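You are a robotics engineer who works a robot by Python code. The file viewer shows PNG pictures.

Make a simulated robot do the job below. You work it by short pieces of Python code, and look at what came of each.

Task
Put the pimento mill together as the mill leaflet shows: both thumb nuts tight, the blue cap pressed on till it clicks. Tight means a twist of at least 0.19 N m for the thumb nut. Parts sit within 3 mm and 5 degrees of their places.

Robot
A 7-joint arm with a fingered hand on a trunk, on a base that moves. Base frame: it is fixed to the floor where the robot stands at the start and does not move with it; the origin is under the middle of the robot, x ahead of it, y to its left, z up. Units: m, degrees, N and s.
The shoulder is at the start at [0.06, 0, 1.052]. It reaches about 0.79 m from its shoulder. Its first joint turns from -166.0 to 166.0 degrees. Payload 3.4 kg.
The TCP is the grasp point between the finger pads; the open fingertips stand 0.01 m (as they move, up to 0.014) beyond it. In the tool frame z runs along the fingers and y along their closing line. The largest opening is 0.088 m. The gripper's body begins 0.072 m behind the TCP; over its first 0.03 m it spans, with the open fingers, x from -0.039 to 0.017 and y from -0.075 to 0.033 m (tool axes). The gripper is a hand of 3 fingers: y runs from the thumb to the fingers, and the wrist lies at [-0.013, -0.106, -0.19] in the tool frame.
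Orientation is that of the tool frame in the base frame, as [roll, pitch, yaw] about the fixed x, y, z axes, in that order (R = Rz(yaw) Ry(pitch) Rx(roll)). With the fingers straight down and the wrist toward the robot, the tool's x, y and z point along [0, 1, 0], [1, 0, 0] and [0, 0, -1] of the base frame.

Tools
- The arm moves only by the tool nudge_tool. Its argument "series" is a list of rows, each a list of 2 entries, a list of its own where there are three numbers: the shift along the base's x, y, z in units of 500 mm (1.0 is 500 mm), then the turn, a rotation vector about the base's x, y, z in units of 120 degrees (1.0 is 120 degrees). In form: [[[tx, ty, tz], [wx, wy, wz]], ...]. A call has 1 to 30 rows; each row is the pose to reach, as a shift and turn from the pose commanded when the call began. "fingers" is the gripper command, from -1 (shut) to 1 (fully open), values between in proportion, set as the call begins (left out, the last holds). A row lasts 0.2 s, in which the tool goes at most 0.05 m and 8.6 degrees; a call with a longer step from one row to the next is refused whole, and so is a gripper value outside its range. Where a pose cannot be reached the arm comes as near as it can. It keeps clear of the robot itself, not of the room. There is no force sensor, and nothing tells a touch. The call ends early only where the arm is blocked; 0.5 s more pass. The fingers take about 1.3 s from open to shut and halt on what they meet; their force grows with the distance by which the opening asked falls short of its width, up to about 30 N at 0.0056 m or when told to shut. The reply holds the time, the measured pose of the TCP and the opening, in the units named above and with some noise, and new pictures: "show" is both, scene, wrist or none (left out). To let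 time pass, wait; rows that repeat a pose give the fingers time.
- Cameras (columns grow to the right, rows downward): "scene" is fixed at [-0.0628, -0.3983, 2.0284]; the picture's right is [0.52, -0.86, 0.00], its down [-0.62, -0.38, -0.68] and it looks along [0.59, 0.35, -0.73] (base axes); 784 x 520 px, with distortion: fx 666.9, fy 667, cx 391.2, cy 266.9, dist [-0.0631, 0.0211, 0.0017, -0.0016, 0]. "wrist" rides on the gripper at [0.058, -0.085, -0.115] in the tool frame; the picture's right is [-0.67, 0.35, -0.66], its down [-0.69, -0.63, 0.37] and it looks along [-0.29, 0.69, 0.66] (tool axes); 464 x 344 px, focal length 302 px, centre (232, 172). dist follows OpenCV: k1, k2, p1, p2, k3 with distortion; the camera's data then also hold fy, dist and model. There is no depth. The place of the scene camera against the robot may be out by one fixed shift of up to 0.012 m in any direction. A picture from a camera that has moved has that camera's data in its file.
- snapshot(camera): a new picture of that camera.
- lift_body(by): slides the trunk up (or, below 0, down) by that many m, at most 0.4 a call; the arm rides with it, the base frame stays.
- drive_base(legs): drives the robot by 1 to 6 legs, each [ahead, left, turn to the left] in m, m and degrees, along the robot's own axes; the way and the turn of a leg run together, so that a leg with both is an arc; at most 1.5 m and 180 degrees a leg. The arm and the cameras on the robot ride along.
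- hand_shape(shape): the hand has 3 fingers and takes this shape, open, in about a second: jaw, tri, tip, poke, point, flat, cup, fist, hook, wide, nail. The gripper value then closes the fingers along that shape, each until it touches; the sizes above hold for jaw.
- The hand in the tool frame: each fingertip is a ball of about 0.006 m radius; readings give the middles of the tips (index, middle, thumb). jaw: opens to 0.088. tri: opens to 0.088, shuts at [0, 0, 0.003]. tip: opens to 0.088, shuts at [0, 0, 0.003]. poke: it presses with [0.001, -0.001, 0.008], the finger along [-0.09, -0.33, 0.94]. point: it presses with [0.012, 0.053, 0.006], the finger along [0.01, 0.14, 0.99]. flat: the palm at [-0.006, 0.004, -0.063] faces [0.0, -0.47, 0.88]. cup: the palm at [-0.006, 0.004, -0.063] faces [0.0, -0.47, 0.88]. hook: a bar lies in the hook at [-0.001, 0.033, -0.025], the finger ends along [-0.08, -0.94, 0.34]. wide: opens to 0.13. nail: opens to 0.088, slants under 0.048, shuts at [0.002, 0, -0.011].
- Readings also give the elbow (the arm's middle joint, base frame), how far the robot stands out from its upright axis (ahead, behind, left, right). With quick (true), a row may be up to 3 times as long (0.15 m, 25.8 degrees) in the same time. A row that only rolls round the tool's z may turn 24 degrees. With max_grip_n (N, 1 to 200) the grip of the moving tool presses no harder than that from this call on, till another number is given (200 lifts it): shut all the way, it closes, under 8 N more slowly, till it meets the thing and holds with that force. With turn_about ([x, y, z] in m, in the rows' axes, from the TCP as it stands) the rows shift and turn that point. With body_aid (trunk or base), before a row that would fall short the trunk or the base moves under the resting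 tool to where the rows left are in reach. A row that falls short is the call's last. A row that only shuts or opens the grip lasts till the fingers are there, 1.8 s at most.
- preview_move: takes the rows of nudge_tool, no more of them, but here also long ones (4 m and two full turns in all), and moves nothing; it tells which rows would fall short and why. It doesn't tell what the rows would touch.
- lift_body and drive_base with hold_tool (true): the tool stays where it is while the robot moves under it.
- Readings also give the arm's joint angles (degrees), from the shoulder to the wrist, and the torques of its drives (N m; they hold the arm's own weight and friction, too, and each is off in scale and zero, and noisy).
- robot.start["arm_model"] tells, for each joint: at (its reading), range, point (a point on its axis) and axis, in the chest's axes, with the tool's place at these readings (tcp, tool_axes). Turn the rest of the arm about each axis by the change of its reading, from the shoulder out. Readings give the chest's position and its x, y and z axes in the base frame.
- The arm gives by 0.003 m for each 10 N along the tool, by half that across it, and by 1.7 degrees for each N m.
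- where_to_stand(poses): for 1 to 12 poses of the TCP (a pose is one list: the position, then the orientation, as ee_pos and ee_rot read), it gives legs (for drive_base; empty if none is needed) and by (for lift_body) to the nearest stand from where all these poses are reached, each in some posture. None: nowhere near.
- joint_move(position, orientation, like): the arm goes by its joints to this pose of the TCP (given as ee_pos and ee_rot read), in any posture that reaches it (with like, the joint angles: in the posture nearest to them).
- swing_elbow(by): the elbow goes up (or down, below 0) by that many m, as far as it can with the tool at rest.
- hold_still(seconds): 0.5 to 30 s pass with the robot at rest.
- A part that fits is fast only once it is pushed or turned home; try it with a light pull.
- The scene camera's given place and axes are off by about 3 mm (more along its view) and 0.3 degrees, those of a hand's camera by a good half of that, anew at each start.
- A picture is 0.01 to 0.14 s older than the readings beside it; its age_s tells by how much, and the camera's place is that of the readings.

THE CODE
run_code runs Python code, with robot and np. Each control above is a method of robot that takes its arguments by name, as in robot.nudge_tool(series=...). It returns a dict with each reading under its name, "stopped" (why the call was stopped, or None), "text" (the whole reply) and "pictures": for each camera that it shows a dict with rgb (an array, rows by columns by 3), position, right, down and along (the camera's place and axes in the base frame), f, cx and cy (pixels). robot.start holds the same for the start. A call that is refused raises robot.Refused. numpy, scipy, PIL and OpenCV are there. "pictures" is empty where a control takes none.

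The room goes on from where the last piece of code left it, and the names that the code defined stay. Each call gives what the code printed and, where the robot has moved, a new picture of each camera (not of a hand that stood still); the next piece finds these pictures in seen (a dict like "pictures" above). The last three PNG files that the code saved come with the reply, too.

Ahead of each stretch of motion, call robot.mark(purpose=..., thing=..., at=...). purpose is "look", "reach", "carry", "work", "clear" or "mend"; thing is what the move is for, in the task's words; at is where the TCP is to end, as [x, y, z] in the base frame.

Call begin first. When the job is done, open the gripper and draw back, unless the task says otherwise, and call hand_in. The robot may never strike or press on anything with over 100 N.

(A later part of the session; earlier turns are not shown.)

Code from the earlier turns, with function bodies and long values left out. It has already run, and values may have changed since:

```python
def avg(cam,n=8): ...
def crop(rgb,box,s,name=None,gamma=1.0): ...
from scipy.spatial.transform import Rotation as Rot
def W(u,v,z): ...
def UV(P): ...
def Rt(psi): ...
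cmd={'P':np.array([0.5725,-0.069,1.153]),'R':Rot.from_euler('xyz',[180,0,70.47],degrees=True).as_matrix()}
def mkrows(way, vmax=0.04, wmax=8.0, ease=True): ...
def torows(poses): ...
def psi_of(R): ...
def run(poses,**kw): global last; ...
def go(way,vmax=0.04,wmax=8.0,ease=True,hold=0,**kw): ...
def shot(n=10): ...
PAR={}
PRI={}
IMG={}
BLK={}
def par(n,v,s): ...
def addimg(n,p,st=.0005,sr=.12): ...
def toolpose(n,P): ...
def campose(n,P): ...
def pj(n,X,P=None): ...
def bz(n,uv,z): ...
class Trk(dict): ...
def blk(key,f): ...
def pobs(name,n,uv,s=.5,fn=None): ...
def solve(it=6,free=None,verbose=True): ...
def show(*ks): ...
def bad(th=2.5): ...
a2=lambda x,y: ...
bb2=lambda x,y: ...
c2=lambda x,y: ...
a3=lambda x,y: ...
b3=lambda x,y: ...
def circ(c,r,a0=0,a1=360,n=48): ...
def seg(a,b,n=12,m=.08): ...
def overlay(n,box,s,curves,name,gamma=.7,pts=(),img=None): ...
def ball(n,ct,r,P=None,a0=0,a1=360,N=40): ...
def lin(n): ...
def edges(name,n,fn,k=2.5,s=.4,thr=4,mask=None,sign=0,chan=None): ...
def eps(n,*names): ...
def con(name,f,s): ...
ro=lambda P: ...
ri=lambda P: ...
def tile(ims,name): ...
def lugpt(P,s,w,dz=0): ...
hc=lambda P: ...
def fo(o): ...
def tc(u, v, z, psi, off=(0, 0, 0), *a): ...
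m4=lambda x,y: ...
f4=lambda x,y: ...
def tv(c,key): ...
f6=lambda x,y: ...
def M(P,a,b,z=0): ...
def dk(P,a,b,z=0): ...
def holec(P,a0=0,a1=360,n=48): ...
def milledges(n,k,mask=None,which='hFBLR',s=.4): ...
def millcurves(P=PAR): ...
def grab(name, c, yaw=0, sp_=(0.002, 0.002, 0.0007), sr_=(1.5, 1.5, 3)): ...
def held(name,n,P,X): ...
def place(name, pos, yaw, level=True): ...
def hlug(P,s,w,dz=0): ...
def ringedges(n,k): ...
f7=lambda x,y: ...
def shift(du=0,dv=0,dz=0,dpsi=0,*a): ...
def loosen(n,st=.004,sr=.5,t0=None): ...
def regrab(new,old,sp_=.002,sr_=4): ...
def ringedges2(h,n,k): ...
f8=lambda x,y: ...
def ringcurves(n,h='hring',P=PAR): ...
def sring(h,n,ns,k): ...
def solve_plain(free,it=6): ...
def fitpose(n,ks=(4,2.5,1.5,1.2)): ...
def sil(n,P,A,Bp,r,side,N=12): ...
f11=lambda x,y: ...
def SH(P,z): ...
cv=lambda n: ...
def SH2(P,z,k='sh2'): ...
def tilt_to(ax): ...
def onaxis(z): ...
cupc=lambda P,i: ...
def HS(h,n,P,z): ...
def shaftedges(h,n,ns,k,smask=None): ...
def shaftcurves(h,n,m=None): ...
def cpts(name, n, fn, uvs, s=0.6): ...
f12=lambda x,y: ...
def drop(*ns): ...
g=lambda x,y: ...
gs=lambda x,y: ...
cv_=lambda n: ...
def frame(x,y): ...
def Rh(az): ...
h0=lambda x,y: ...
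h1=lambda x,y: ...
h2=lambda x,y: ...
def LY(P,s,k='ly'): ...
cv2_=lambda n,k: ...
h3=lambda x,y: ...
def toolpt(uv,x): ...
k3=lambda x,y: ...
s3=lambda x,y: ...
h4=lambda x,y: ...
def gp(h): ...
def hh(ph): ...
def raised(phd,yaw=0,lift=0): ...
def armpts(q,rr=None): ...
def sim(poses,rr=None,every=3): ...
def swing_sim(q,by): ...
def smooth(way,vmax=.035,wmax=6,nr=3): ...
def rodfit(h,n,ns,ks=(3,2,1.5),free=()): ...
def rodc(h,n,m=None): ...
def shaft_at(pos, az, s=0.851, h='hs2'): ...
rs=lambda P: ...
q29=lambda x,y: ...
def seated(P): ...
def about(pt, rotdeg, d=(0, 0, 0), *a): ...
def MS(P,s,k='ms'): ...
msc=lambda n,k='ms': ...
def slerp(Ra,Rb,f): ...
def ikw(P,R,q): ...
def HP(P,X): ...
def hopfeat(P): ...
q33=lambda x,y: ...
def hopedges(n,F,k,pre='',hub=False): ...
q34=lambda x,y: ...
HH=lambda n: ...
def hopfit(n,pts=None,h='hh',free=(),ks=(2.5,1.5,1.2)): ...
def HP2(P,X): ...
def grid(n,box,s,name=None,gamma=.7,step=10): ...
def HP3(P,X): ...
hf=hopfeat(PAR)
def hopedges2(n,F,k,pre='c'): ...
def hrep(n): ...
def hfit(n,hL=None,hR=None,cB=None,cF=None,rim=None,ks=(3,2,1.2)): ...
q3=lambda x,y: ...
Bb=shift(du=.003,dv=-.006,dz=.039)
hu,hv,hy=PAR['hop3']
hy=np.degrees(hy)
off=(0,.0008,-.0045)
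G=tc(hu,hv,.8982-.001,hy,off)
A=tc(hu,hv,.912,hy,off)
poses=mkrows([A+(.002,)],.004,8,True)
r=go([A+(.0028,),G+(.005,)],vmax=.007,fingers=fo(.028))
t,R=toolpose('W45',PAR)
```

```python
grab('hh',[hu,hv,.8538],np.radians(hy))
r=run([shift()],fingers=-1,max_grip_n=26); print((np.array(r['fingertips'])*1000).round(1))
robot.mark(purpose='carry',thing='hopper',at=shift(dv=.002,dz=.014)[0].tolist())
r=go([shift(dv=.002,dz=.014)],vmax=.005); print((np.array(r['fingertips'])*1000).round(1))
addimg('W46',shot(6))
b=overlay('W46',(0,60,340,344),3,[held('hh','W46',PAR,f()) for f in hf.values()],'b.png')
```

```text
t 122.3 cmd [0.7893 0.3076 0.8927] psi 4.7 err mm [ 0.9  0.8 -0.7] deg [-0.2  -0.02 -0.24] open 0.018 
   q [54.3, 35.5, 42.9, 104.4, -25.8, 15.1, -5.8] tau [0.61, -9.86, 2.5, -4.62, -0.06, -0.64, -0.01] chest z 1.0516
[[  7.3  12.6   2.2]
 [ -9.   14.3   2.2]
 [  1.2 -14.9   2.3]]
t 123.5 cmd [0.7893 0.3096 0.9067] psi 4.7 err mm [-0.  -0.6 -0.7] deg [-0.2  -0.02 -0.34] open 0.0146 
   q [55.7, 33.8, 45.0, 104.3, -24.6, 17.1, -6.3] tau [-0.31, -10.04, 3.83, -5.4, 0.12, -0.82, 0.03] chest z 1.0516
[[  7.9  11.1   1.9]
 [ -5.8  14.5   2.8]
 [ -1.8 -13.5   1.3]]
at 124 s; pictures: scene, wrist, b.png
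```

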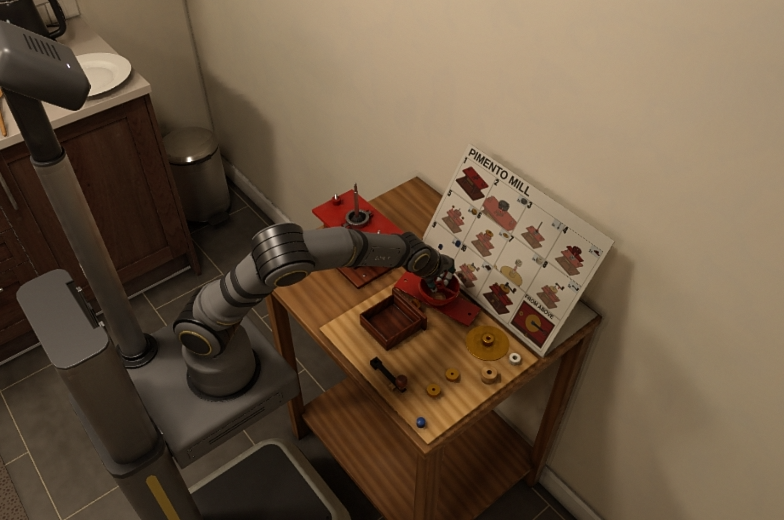

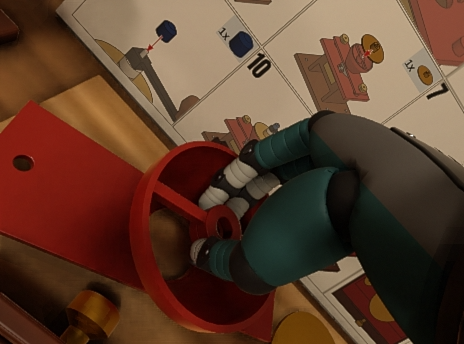

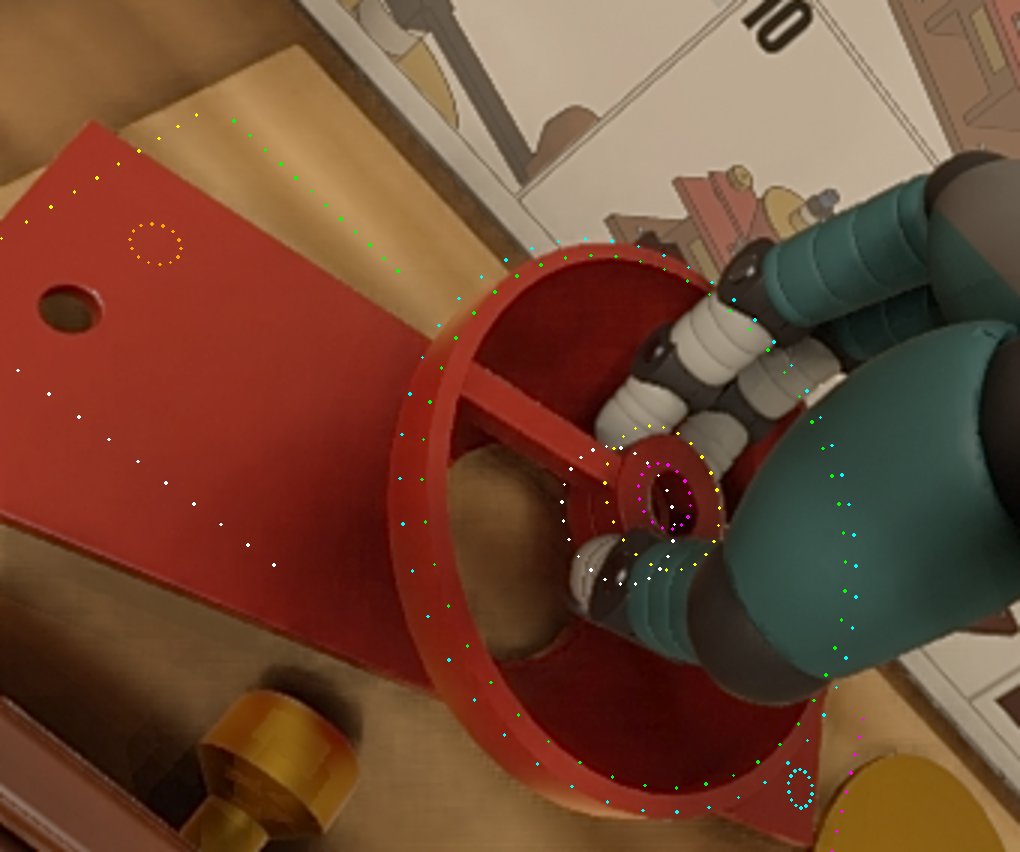

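```python
hfit('W46',q3(70,309),None,q3(93,120),None,[q3(600,259),q3(447,500),q3(520,700),q3(680,793),q3(478,360),q3(760,760)])
b=overlay('W46',(0,60,340,344),3,[held('hh','W46',PAR,f()) for f in hf.values()],'b.png')
print(HH('W46')(PAR,[[a,b,-.004] for a in(-.0297,.0297) for b in(-.0986,.0986)]))
rr=robot.snapshot(camera='wrist'); print(rr['text'])
s=avg('scene',4); crop(s['rgb'],(350,240,520,370),6,'a.png',.7)
```

```text
rms 0.49
rms 0.33 60
hub top in tool [-2.3  1.2 -5. ] plate centre [0.7901 0.3112 0.8675] rot [ 4.96 -0.12 18.98] [0.18 0.16 0.14] [0.07 0.21 0.3 ]
[[0.794  0.209  0.8547]
 [0.7299 0.3947 0.8713]
 [0.8501 0.2283 0.8556]
 [0.7861 0.414  0.8723]]
taken
at 124 s; pictures: b.png, a.png
```

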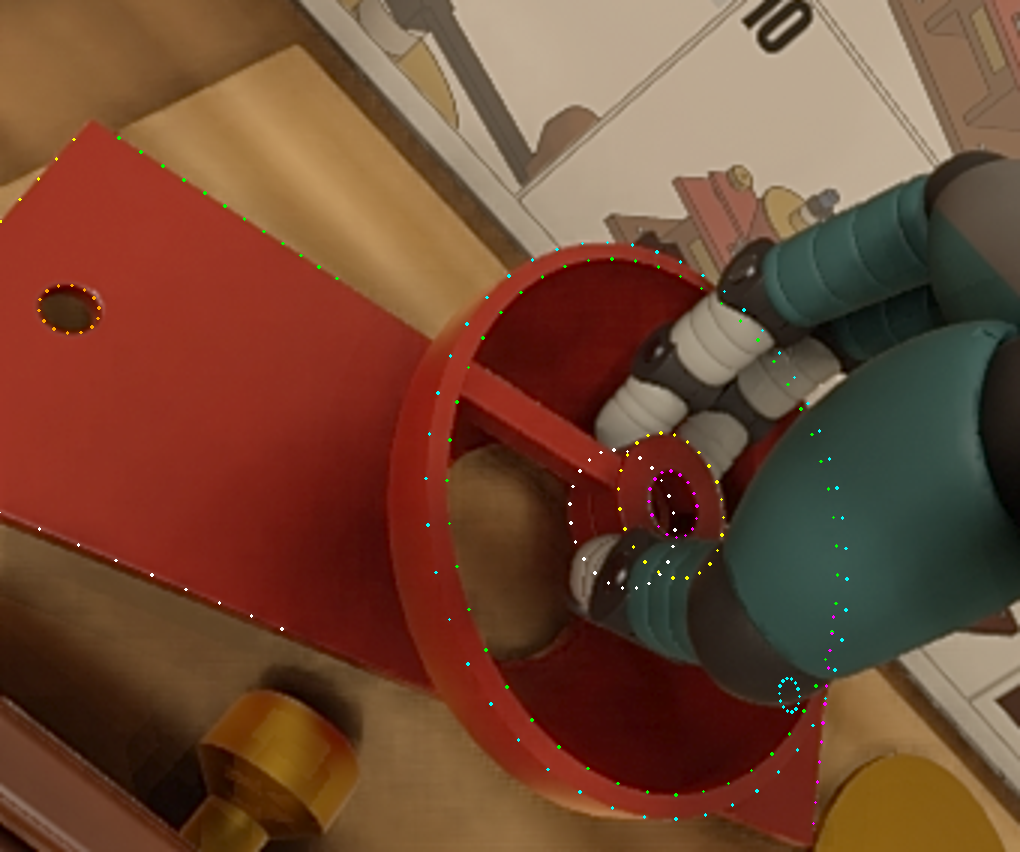

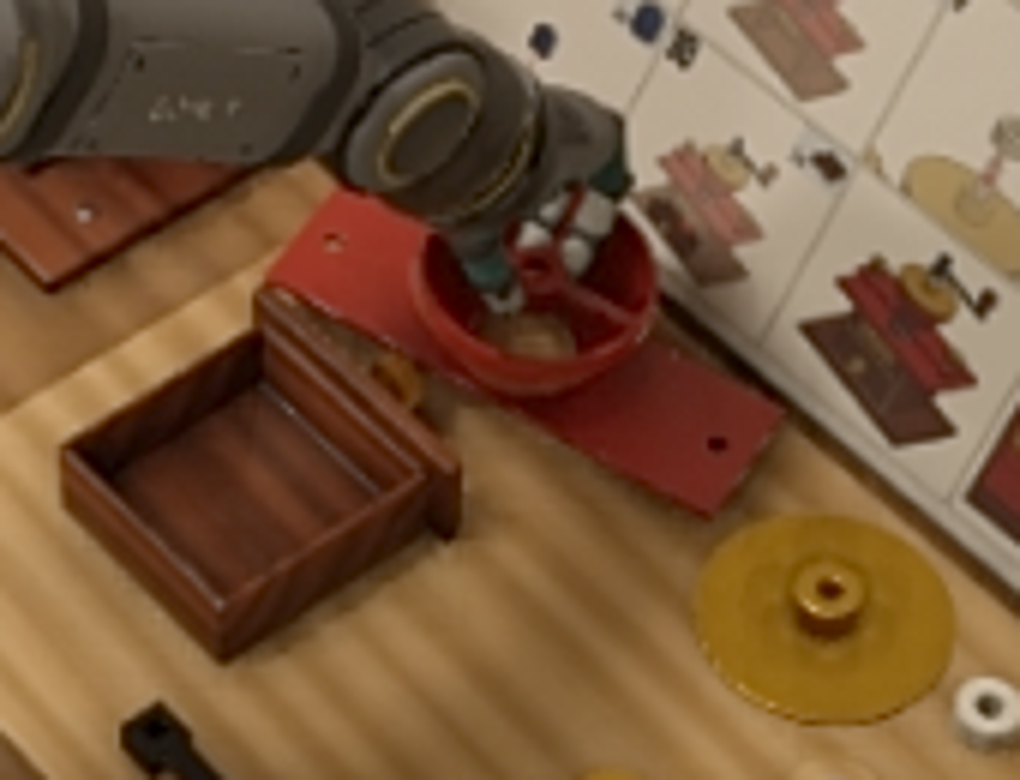

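```python
G1=place('hh',[.782,.322,.945],0); G2=place('hh',[.7597,.5700,1.068],0)
print(UV(G1[0]),psi_of(G1[1]),UV(G2[0]))
print(robot.preview_move(series=torows([G1,place('hh',[.765,.44,1.066],0),G2,place('hh',[.7597,.57,.9534],0)]))['text'])
robot.mark(purpose='carry',thing='hopper',at=G2[0].tolist())
r=run(smooth([G1],vmax=.012,wmax=3,nr=3)); print((np.array(r['fingertips'])*1000).round(1))
addimg('W47',shot(6))
b=overlay('W47',(0,60,340,344),3,[held('hh','W47',PAR,f()) for f in hf.values()],'b.png')
```

```text
[0.7814 0.3241 0.9842] -14.240149058770157 [0.7591 0.5721 1.1072]
every row is in reach
fingertips at the last pose, as now bent (base frame): [[0.92, 0.286, 0.99], [0.916, 0.272, 0.99], [0.895, 0.291, 0.991]]
t 126.1 cmd [0.7814 0.3241 0.9842] psi -14.2 err mm [ 1.1 -0.5  1.1] deg [ 0.07 -0.24 -0.12] open 0.0 
   q [36.6, 15.4, 30.2, 105.9, -33.1, 26.6, 28.2] tau [0.74, -8.28, 1.17, -4.84, -0.02, -0.35, 0.01] chest z 1.0518
[[ 7.7  5.1  3.9]
 [-7.2  3.9  3.5]
 [ 0.3 -3.4  3.1]]
at 127 s; pictures: scene, wrist, b.png
```

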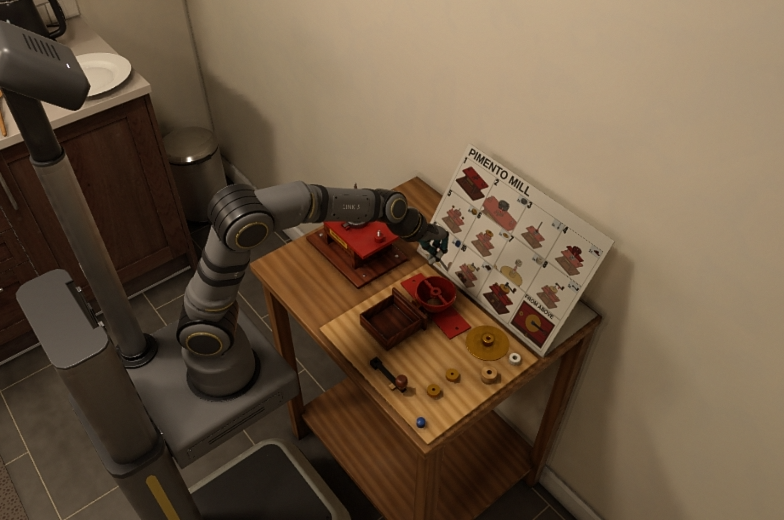

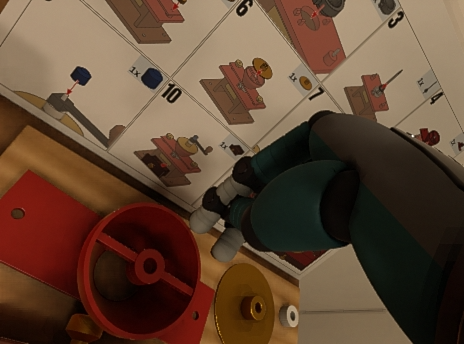

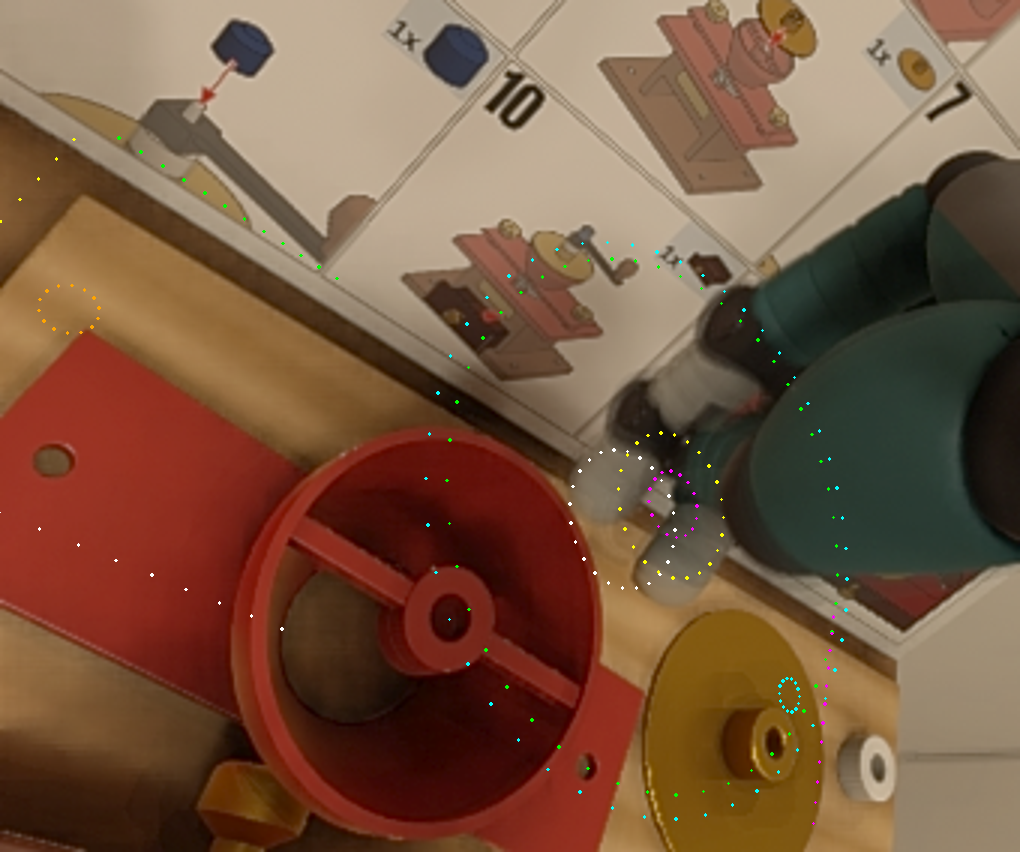

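```python
drop('W44','W45','W46')
print(bz('W47',(150,266),.8982),bz('W47',(18,213.5),.8538))
par('hop3',[.78,.31,0.0],[.02,.02,.3])
pobs('hub','W47',(150,266),1,lambda P:HP3(P,[0,0,P['hd'][3]])); pobs('hL','W47',(18,213.5),1,lambda P:HP3(P,[0,P['stud'][0],0]))
solve_plain(['hop3']); BLK.pop(('hub','W47')); BLK.pop(('hL','W47'))
PRI['t_W47']=(np.zeros(3),np.array([.0001,.0001,.001]))
for k in (3,2,1.2):
    hopedges('W47',HP3,k,'c',hub=True); edges('crimi','W47',lambda P:HP3(P,hopfeat(P)['rimi']()),k=k); edges('chubo','W47',lambda P:HP3(P,hopfeat(P)['hubo'](0,360,24)),k=k,thr=2); solve(2,free=['hop3','t_W47','r_W47'])
print(PAR['hop3'],np.degrees(PAR['hop3'][2]),PAR['t_W47'],np.degrees(PAR['r_W47']))
overlay('W47',(0,130,310,344),3.3,[HP3(PAR,f()) for f in hf.values()],'a.png')
s=avg('scene',6); addimg('S47',s)
tile([crop(IMG['S0']['rgb'],(330,250,560,440),3.2,None,.8),crop(s['rgb'],(330,250,560,440),3.2,None,.8)],'b.png')
```

```text
[0.7798 0.306  0.8982] [0.7889 0.39   0.8538]
rms 0.21
rms 0.55 133
rms 0.44 133
rms 0.43 133
[ 0.7799  0.3057 -0.1053] -6.0312558362691995 [0.     0.     0.0001] [-0.0408  0.0444  0.0003]
at 128 s; pictures: a.png, b.png
```

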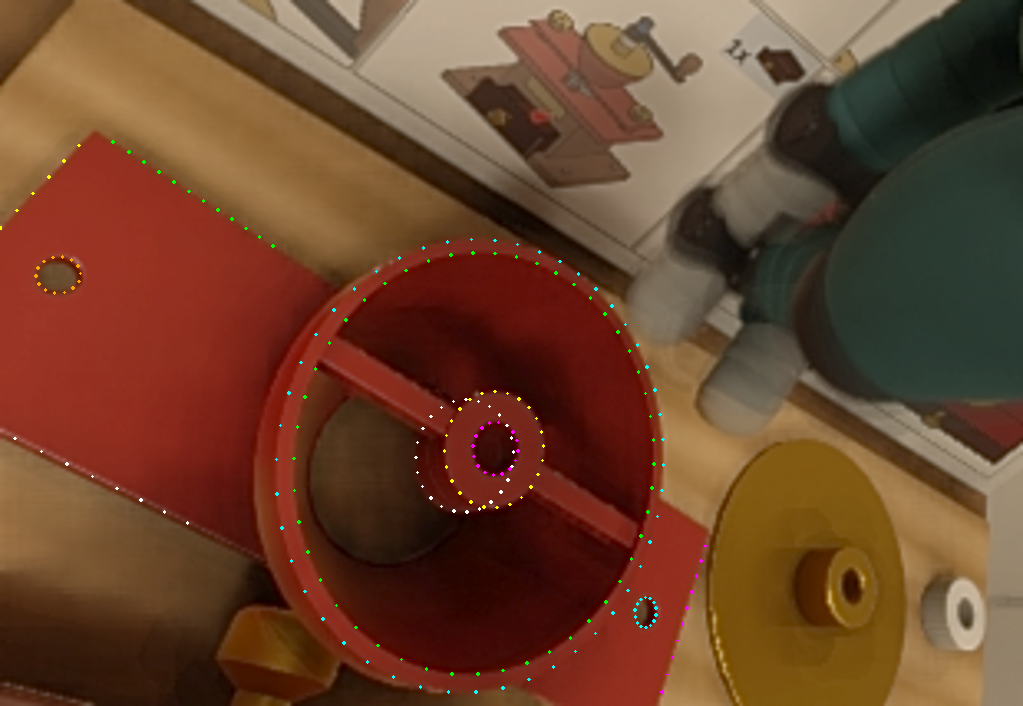

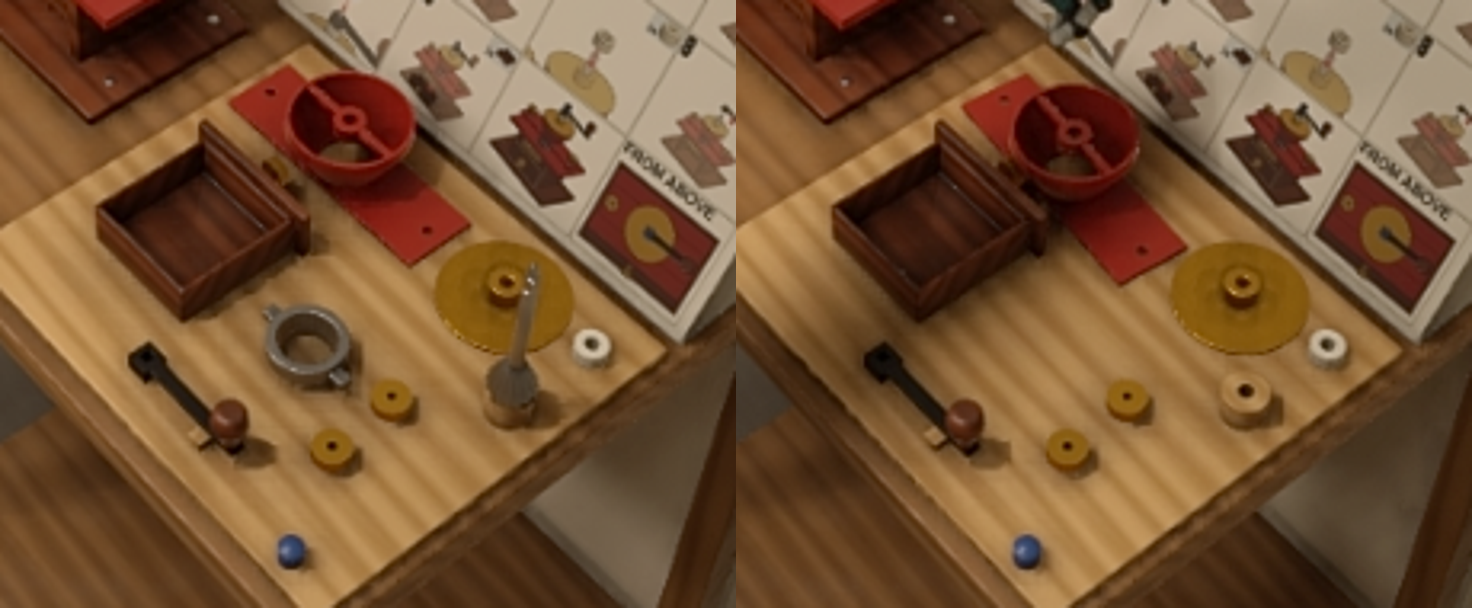

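```python
hu,hv,hy=PAR['hop3']; hy=np.degrees(hy)
off=(.0003,.0009,.0025-.0095)
G=tc(hu,hv,.8861-.0005,hy,off); A=tc(hu,hv,.912,hy,off)
print(UV(G[0]))
robot.mark(purpose='mend',thing='hopper',at=G[0].tolist())
r=run(smooth([A+(.02,),G+(.008,)],vmax=.02,wmax=4,nr=2),fingers=fo(.0255))
print((np.array(r['fingertips'])*1000).round(1))
addimg('W48',shot(6)); PRI['t_W48']=(np.zeros(3),np.ones(3)*.001)
for k in (3,2,1.2): hopedges2('W48',HP3,k); solve(2,free=['t_W48','r_W48'])
t,R=toolpose('W48',PAR); print('hub lower edge in tool',((HP3(PAR,[0,0,PAR['hd'][3]-.0121])[0]-t)@R*1000).round(2))
overlay('W48',(100,100,340,344),4,[HP3(PAR,f()) for f in hf.values()],'a.png')
```

```text
[0.779  0.3055 0.8786]
t 130.2 cmd [0.779  0.3055 0.8786] psi -6.0 err mm [0.5 0.1 0.8] deg [-0.33 -0.27 -0.17] open 0.024 
   q [41.2, 29.4, 27.7, 109.7, -32.4, 8.4, 15.6] tau [0.12, -9.24, 1.1, -3.61, -0.02, -0.58, 0.08] chest z 1.0518
[[  7.2  17.9   2.7]
 [ -6.9  18.1   2.5]
 [ -0.6 -18.8   1.9]]
rms 1.0 89
rms 0.47 87
rms 0.43 87
hub lower edge in tool [ 0.98  1.96 -6.36]
at 130 s; pictures: scene, wrist, a.png
```

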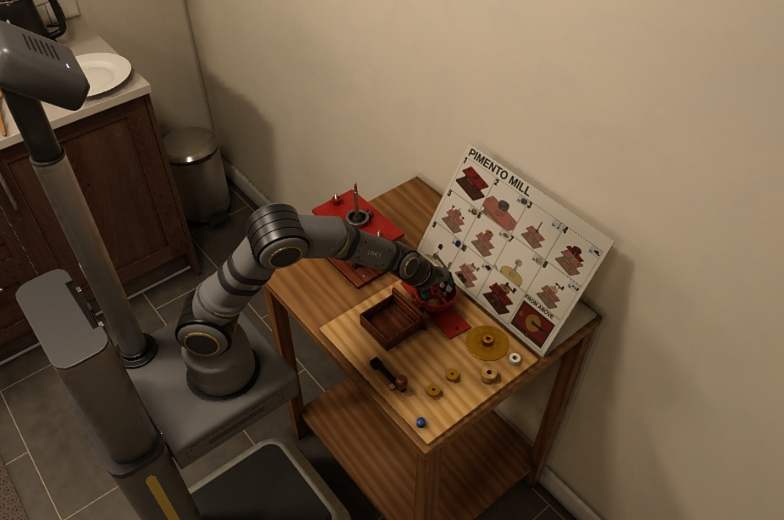

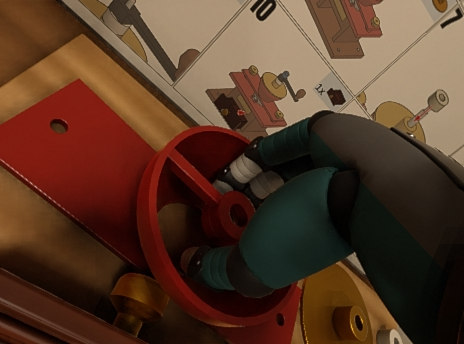

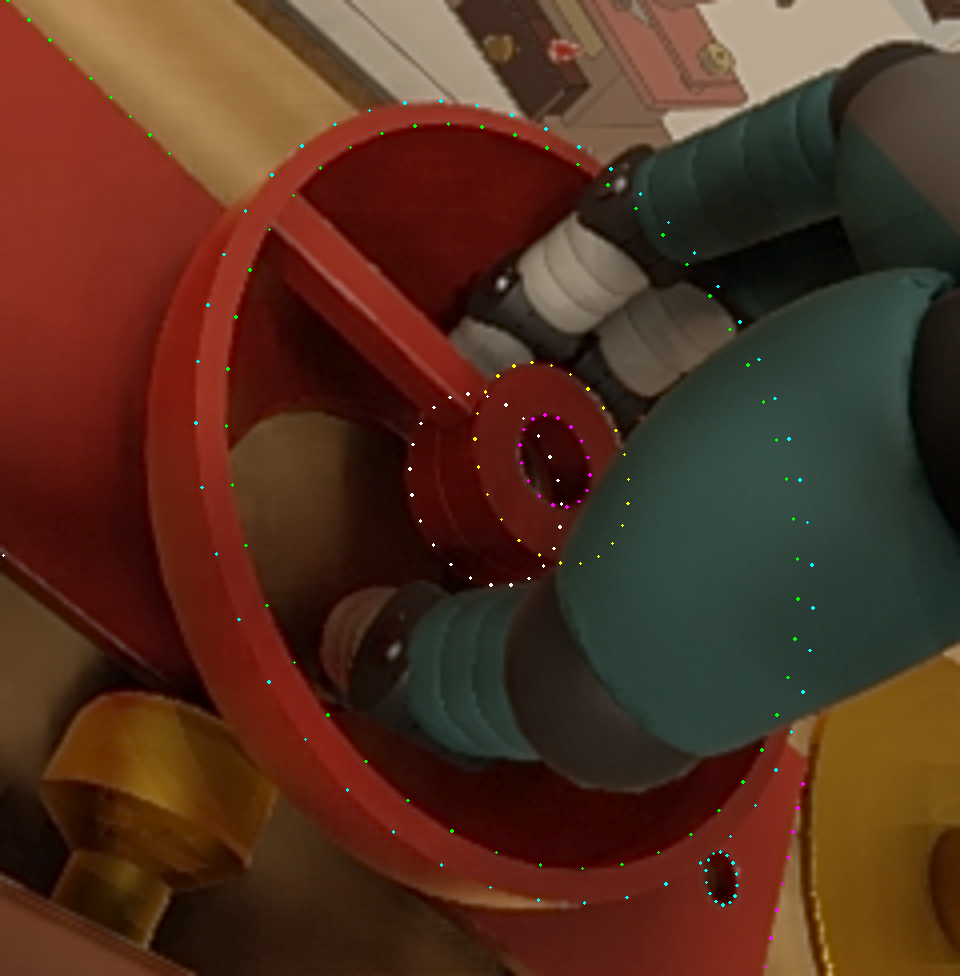

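```python
G=shift(du=.0013,dv=.0007,dz=-.0007)
robot.mark(purpose='reach',thing='hopper',at=G[0].tolist())
r=run([G]*4,fingers=fo(.010),max_grip_n=7); print((np.array(r['fingertips'])*1000).round(1))
grab('hh',[hu,hv,.8538],np.radians(hy),sp_=(.003,.003,.01)); PAR['hh_t'][:]=[.0002,.0006,-.007-.0121+.0444]
addimg('W49',shot(3))
G=shift(du=.001,dz=.017)
robot.mark(purpose='carry',thing='hopper',at=G[0].tolist())
r=go([G],vmax=.004,max_grip_n=28); print((np.array(r['fingertips'])*1000).round(1))
addimg('W50',shot(4))
a=overlay('W49',(0,60,340,344),3,[held('hh','W49',PAR,f()) for f in hf.values()],'a.png')
b=overlay('W50',(0,60,340,344),3,[held('hh','W50',PAR,f()) for f in hf.values()],'b.png')
```

```text
t 132.3 cmd [0.7803 0.3062 0.8779] psi -6.0 err mm [ 0.5 -0.2  0.1] deg [-0.2   0.02 -0.17] open 0.0105 
   q [40.7, 29.7, 27.4, 109.3, -32.4, 8.6, 15.8] tau [0.34, -11.35, 2.43, -4.72, 0.08, -0.75, 0.04] chest z 1.0518
[[ 5.9 11.8  2.9]
 [-7.4  8.2  2.7]
 [ 1.6 -8.2  2.9]]
t 134.4 cmd [0.7813 0.3062 0.8949] psi -6.0 err mm [1.9 0.4 1.5] deg [-0.1   0.01 -0.07] open 0.0095 
   q [44.2, 28.3, 31.6, 108.5, -30.5, 11.8, 13.6] tau [-0.37, -10.54, 2.18, -5.58, -0.08, -1.01, 0.1] chest z 1.0518
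[[  7.4  12.9   3. ]
 [ -7.5  12.1   3.4]
 [  0.3 -10.7   2.6]]
at 134 s; pictures: scene, wrist, a.png, b.png
```

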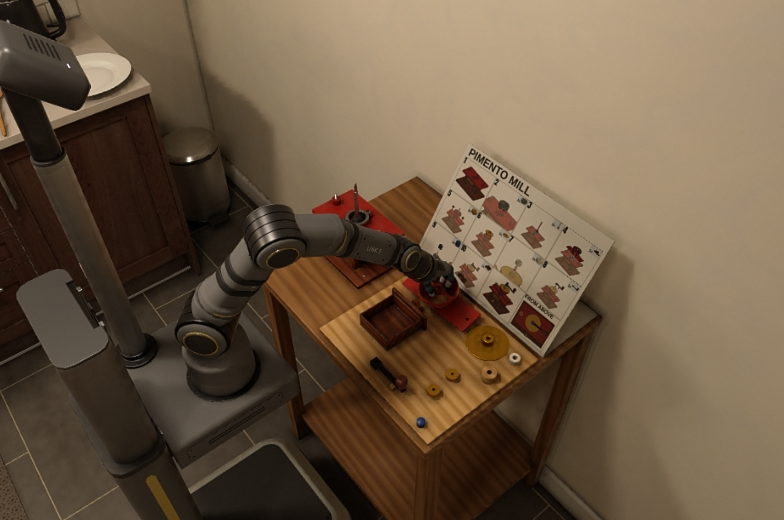

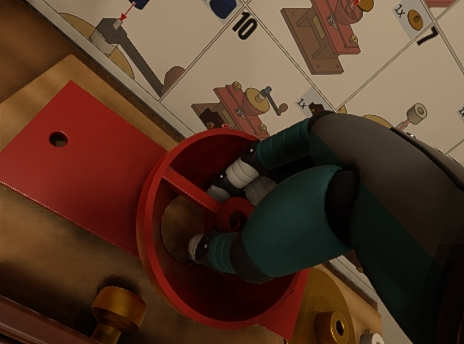

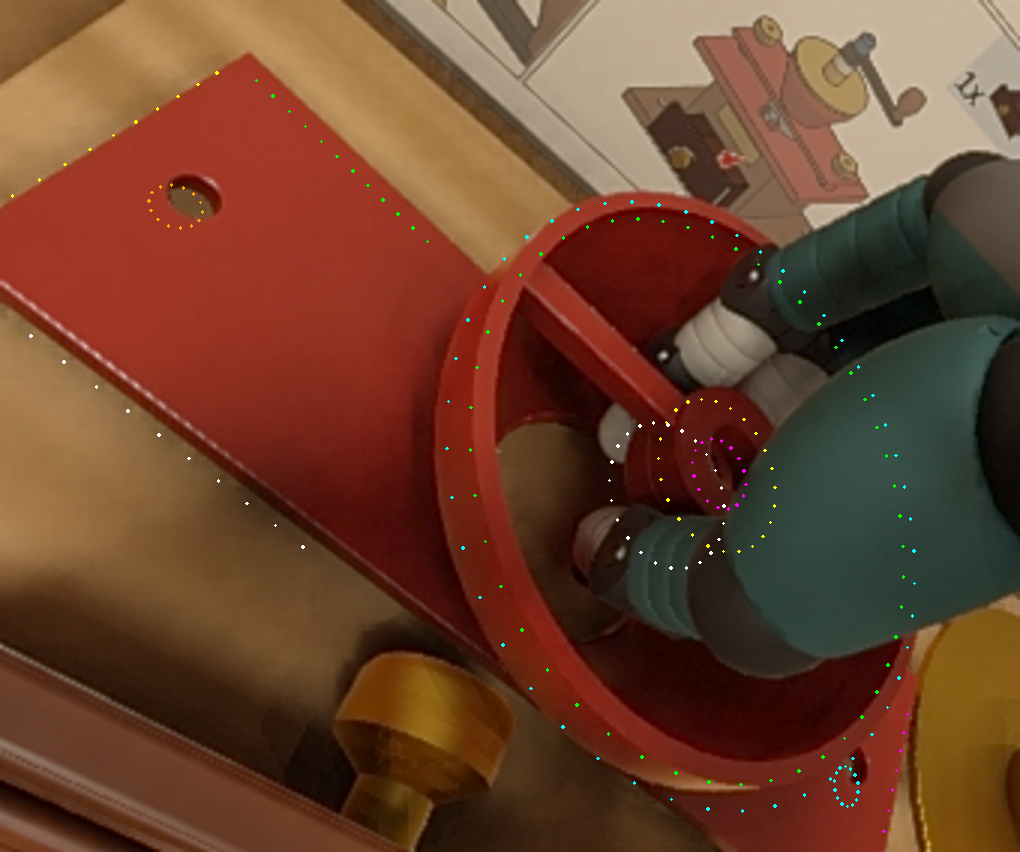

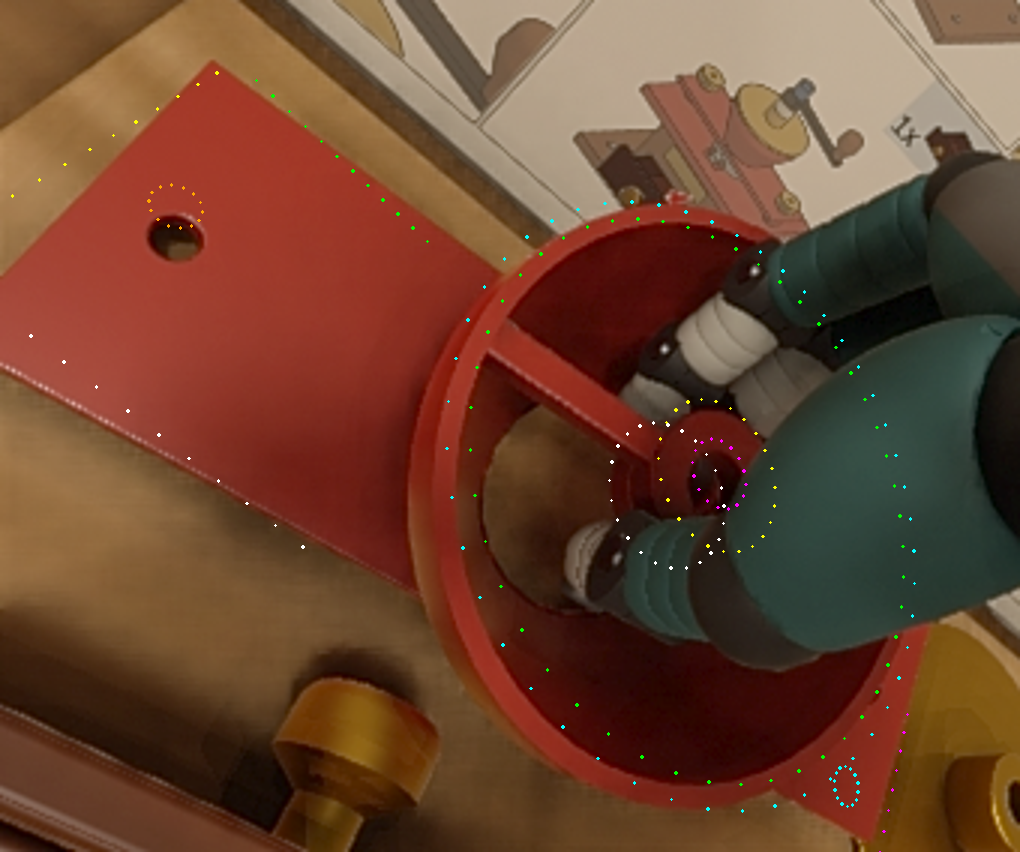

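```python
hfit('W49',q3(194,197),q3(855,768),q3(249,53),None,[q3(650,207),q3(497,450),q3(580,670),q3(740,758),q3(535,272)])
a=overlay('W49',(0,60,340,344),3,[held('hh','W49',PAR,f()) for f in hf.values()],'a.png')
hfit('W50',q3(176,239),None,q3(213,60),None,[q3(680,222),q3(456,480),q3(530,690),q3(700,784),q3(500,325),q3(840,725)])
b=overlay('W50',(0,60,340,344),3,[held('hh','W50',PAR,f()) for f in hf.values()],'b.png')
print(HH('W50')(PAR,[[a,b,-.004] for a in(-.0297,.0297) for b in(-.0986,.0986)]))
t,R=toolpose('W50',PAR); print('lower edge centre',((HH('W50')(PAR,[0,0,PAR['hd'][3]-.0121])[0]-t)@R*1000).round(2))
```

```text
rms 0.57
rms 0.33 56
hub top in tool [ -0.6   4.1 -20.3] plate centre [0.7845 0.3053 0.8538] rot [ 0.22 -0.19 -5.28] [0.15 0.18 0.18] [0.1  0.48 0.59]
rms 0.47
rms 0.4 62
hub top in tool [ -2.4   1.7 -15.4] plate centre [0.7928 0.3033 0.8671] rot [ -0.78 -13.23   3.  ] [0.19 0.13 0.13] [0.05 0.2  0.28]
[[0.7698 0.2032 0.8583]
 [0.7599 0.4002 0.8545]
 [0.8276 0.2064 0.8719]
 [0.8177 0.4033 0.868 ]]
lower edge centre [-2.18  4.42 -3.62]
at 134 s; pictures: a.png, b.png
```

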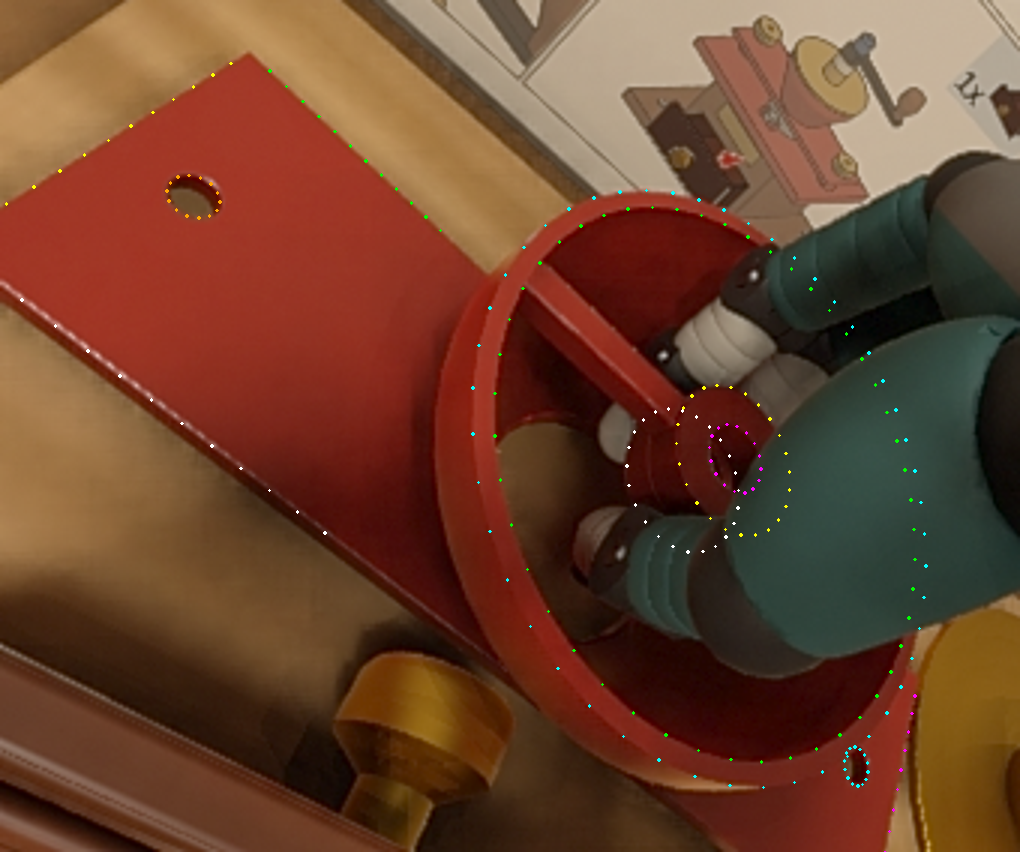

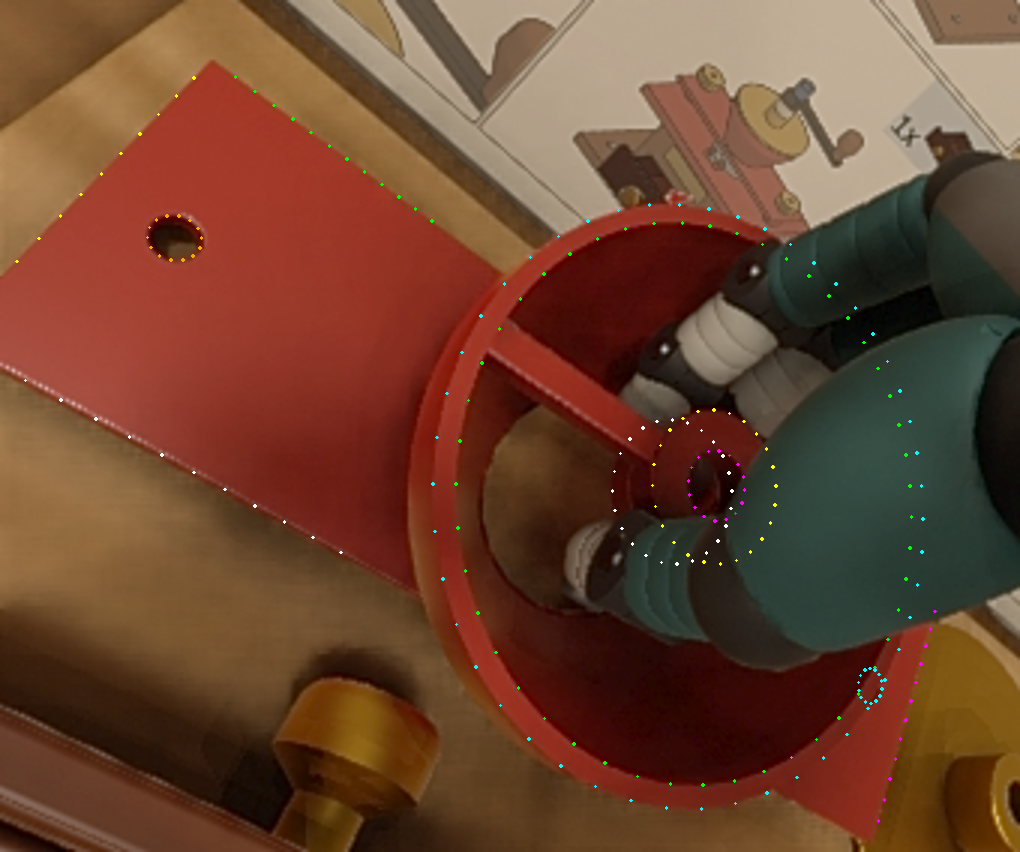

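```python
def Rl(psi,al): return Rt(psi)@Rot.from_euler('x',al,degrees=True).as_matrix()
for al in(14,-14): print(al,UV(Rl(-6,al)[:,2]),UV(Rl(-6,al)[:,1]))
def tl(u,v,z,psi,al,off,*a):
    R=Rl(psi,al); return (W(u,v,z)-R@np.array(off,float),R)+a
AL=-14 if UV(Rl(-6,-14)[:,2])[0]>0 else 14
print(AL)
offc=(0,.0025,-.0075)
G=tl(.793,.3065,.8861-.0005,-6,AL,offc); print(UV(G[0]))
way=[G,tl(.79,.31,.92,-6,AL,offc),tl(.775,.35,1.03,-9,AL,offc),tl(.762,.45,1.10,-9,AL,offc),tl(.7597,.57,1.10,-9,AL,offc),tl(.7597,.57,1.0,-9,AL,offc)]
print(robot.preview_move(series=torows(way))['text'])
sim(mkrows(way,.03,6,False),every=2)
```

```text
14 [-0.2406  0.0253 -0.9703] [ 0.965  -0.1014 -0.2419]
-14 [ 0.2406 -0.0253 -0.9703] [ 0.965  -0.1014  0.2419]
-14
[0.7924 0.3066 0.8777]
every row is in reach
fingertips at the last pose, as now bent (base frame): [[0.922, 0.284, 0.993], [0.914, 0.271, 0.991], [0.898, 0.288, 0.987]]
1 [ 27.  26.  10. 117. -29. -12.  17.] True elbow [0.437 0.357 1.27 ] wrist [0.647 0.309 1.044]
3 [ 30.  19.  15. 119. -31.  -9.  21.] True elbow [0.407 0.368 1.288] wrist [0.638 0.319 1.084]
5 [ 45.  10.  34. 120. -34.   1.  28.] True elbow [0.368 0.381 1.304] wrist [0.631 0.343 1.139]
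7 [ 70.   1.  63. 119.  -9.  10.   9.] True elbow [0.339 0.41  1.312] wrist [0.624 0.373 1.189]
9 [ 66. -10.  62. 117.   6.  16.   4.] True elbow [0.32  0.457 1.311] wrist [0.618 0.422 1.223]
11 [ 65. -17.  66. 114.   8.  23.  10.] True elbow [0.305 0.489 1.305] wrist [0.612 0.472 1.251]
13 [ 70. -24.  77. 111.   9.  26.  19.] True elbow [0.302 0.521 1.294] wrist [0.611 0.532 1.251]
15 [ 74. -30.  85. 108.  11.  28.  25.] True elbow [0.302 0.548 1.28 ] wrist [0.61  0.581 1.24 ]
17 [ 79. -32.  93. 114.  13.  18.  27.] True elbow [0.312 0.562 1.272] wrist [0.61  0.581 1.18 ]
18 [ 83. -34.  99. 117.  14.  14.  27.] True elbow [0.32  0.57  1.266] wrist [0.61  0.581 1.151]
at 134 s; pictures: scene, wrist
```

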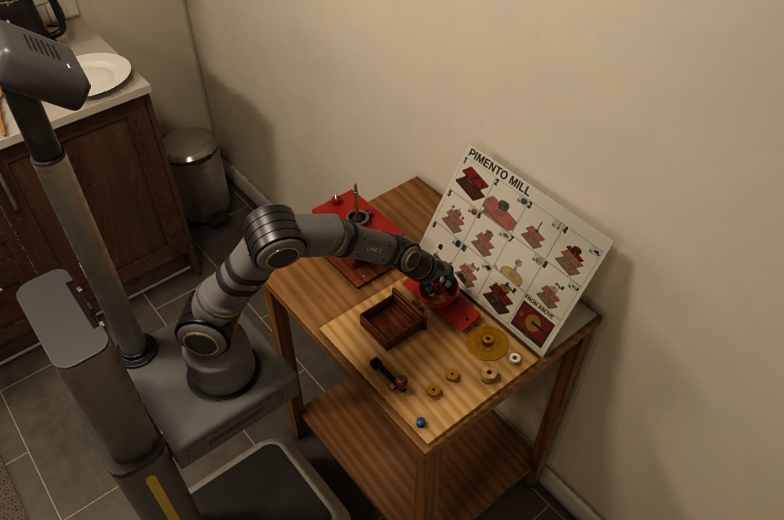

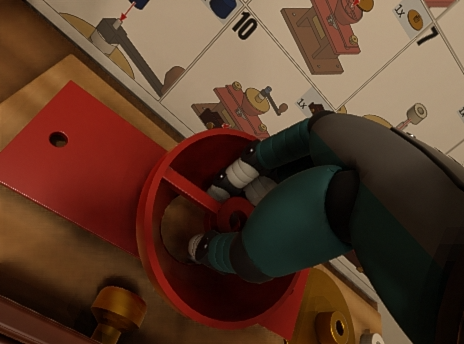

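```python
G0=tl(.790,.3065,.8861+.002,-6,-2,(-.001,.004,-.0045))
G=tl(.7925,.3065,.8861-.0007,-6,AL,(-.0005,.0025,-.0075))
robot.mark(purpose='mend',thing='hopper',at=G[0].tolist())
r=run(smooth([G0+(.004,),G],vmax=.004,wmax=3,nr=2)); print((np.array(r['fingertips'])*1000).round(1))
addimg('W51',shot(4))
grab('hh',[.7925,.3065,.8538],np.radians(3),sp_=(.003,.003,.01))
b=overlay('W51',(0,60,340,344),3,[held('hh','W51',PAR,f()) for f in hf.values()],'b.png')
s=avg('scene',4); crop(s['rgb'],(370,240,500,350),7,'a.png',.7)
```

```text
t 136.9 cmd [0.7919 0.3071 0.8775] psi -6.0 err mm [-0.  -0.5  0.6] deg [ 0.01  0.1  -0.1 ] open 0.0095 
   q [25.0, 27.0, 7.9, 117.3, -26.4, -15.5, 15.3] tau [-0.09, -9.77, 0.29, -3.96, 0.13, -0.83, 0.02] chest z 1.0518
[[  7.4  12.9   3. ]
 [ -7.2  10.9   3.3]
 [  0.3 -10.7   2.6]]
at 137 s; pictures: scene, wrist, b.png, a.png
```

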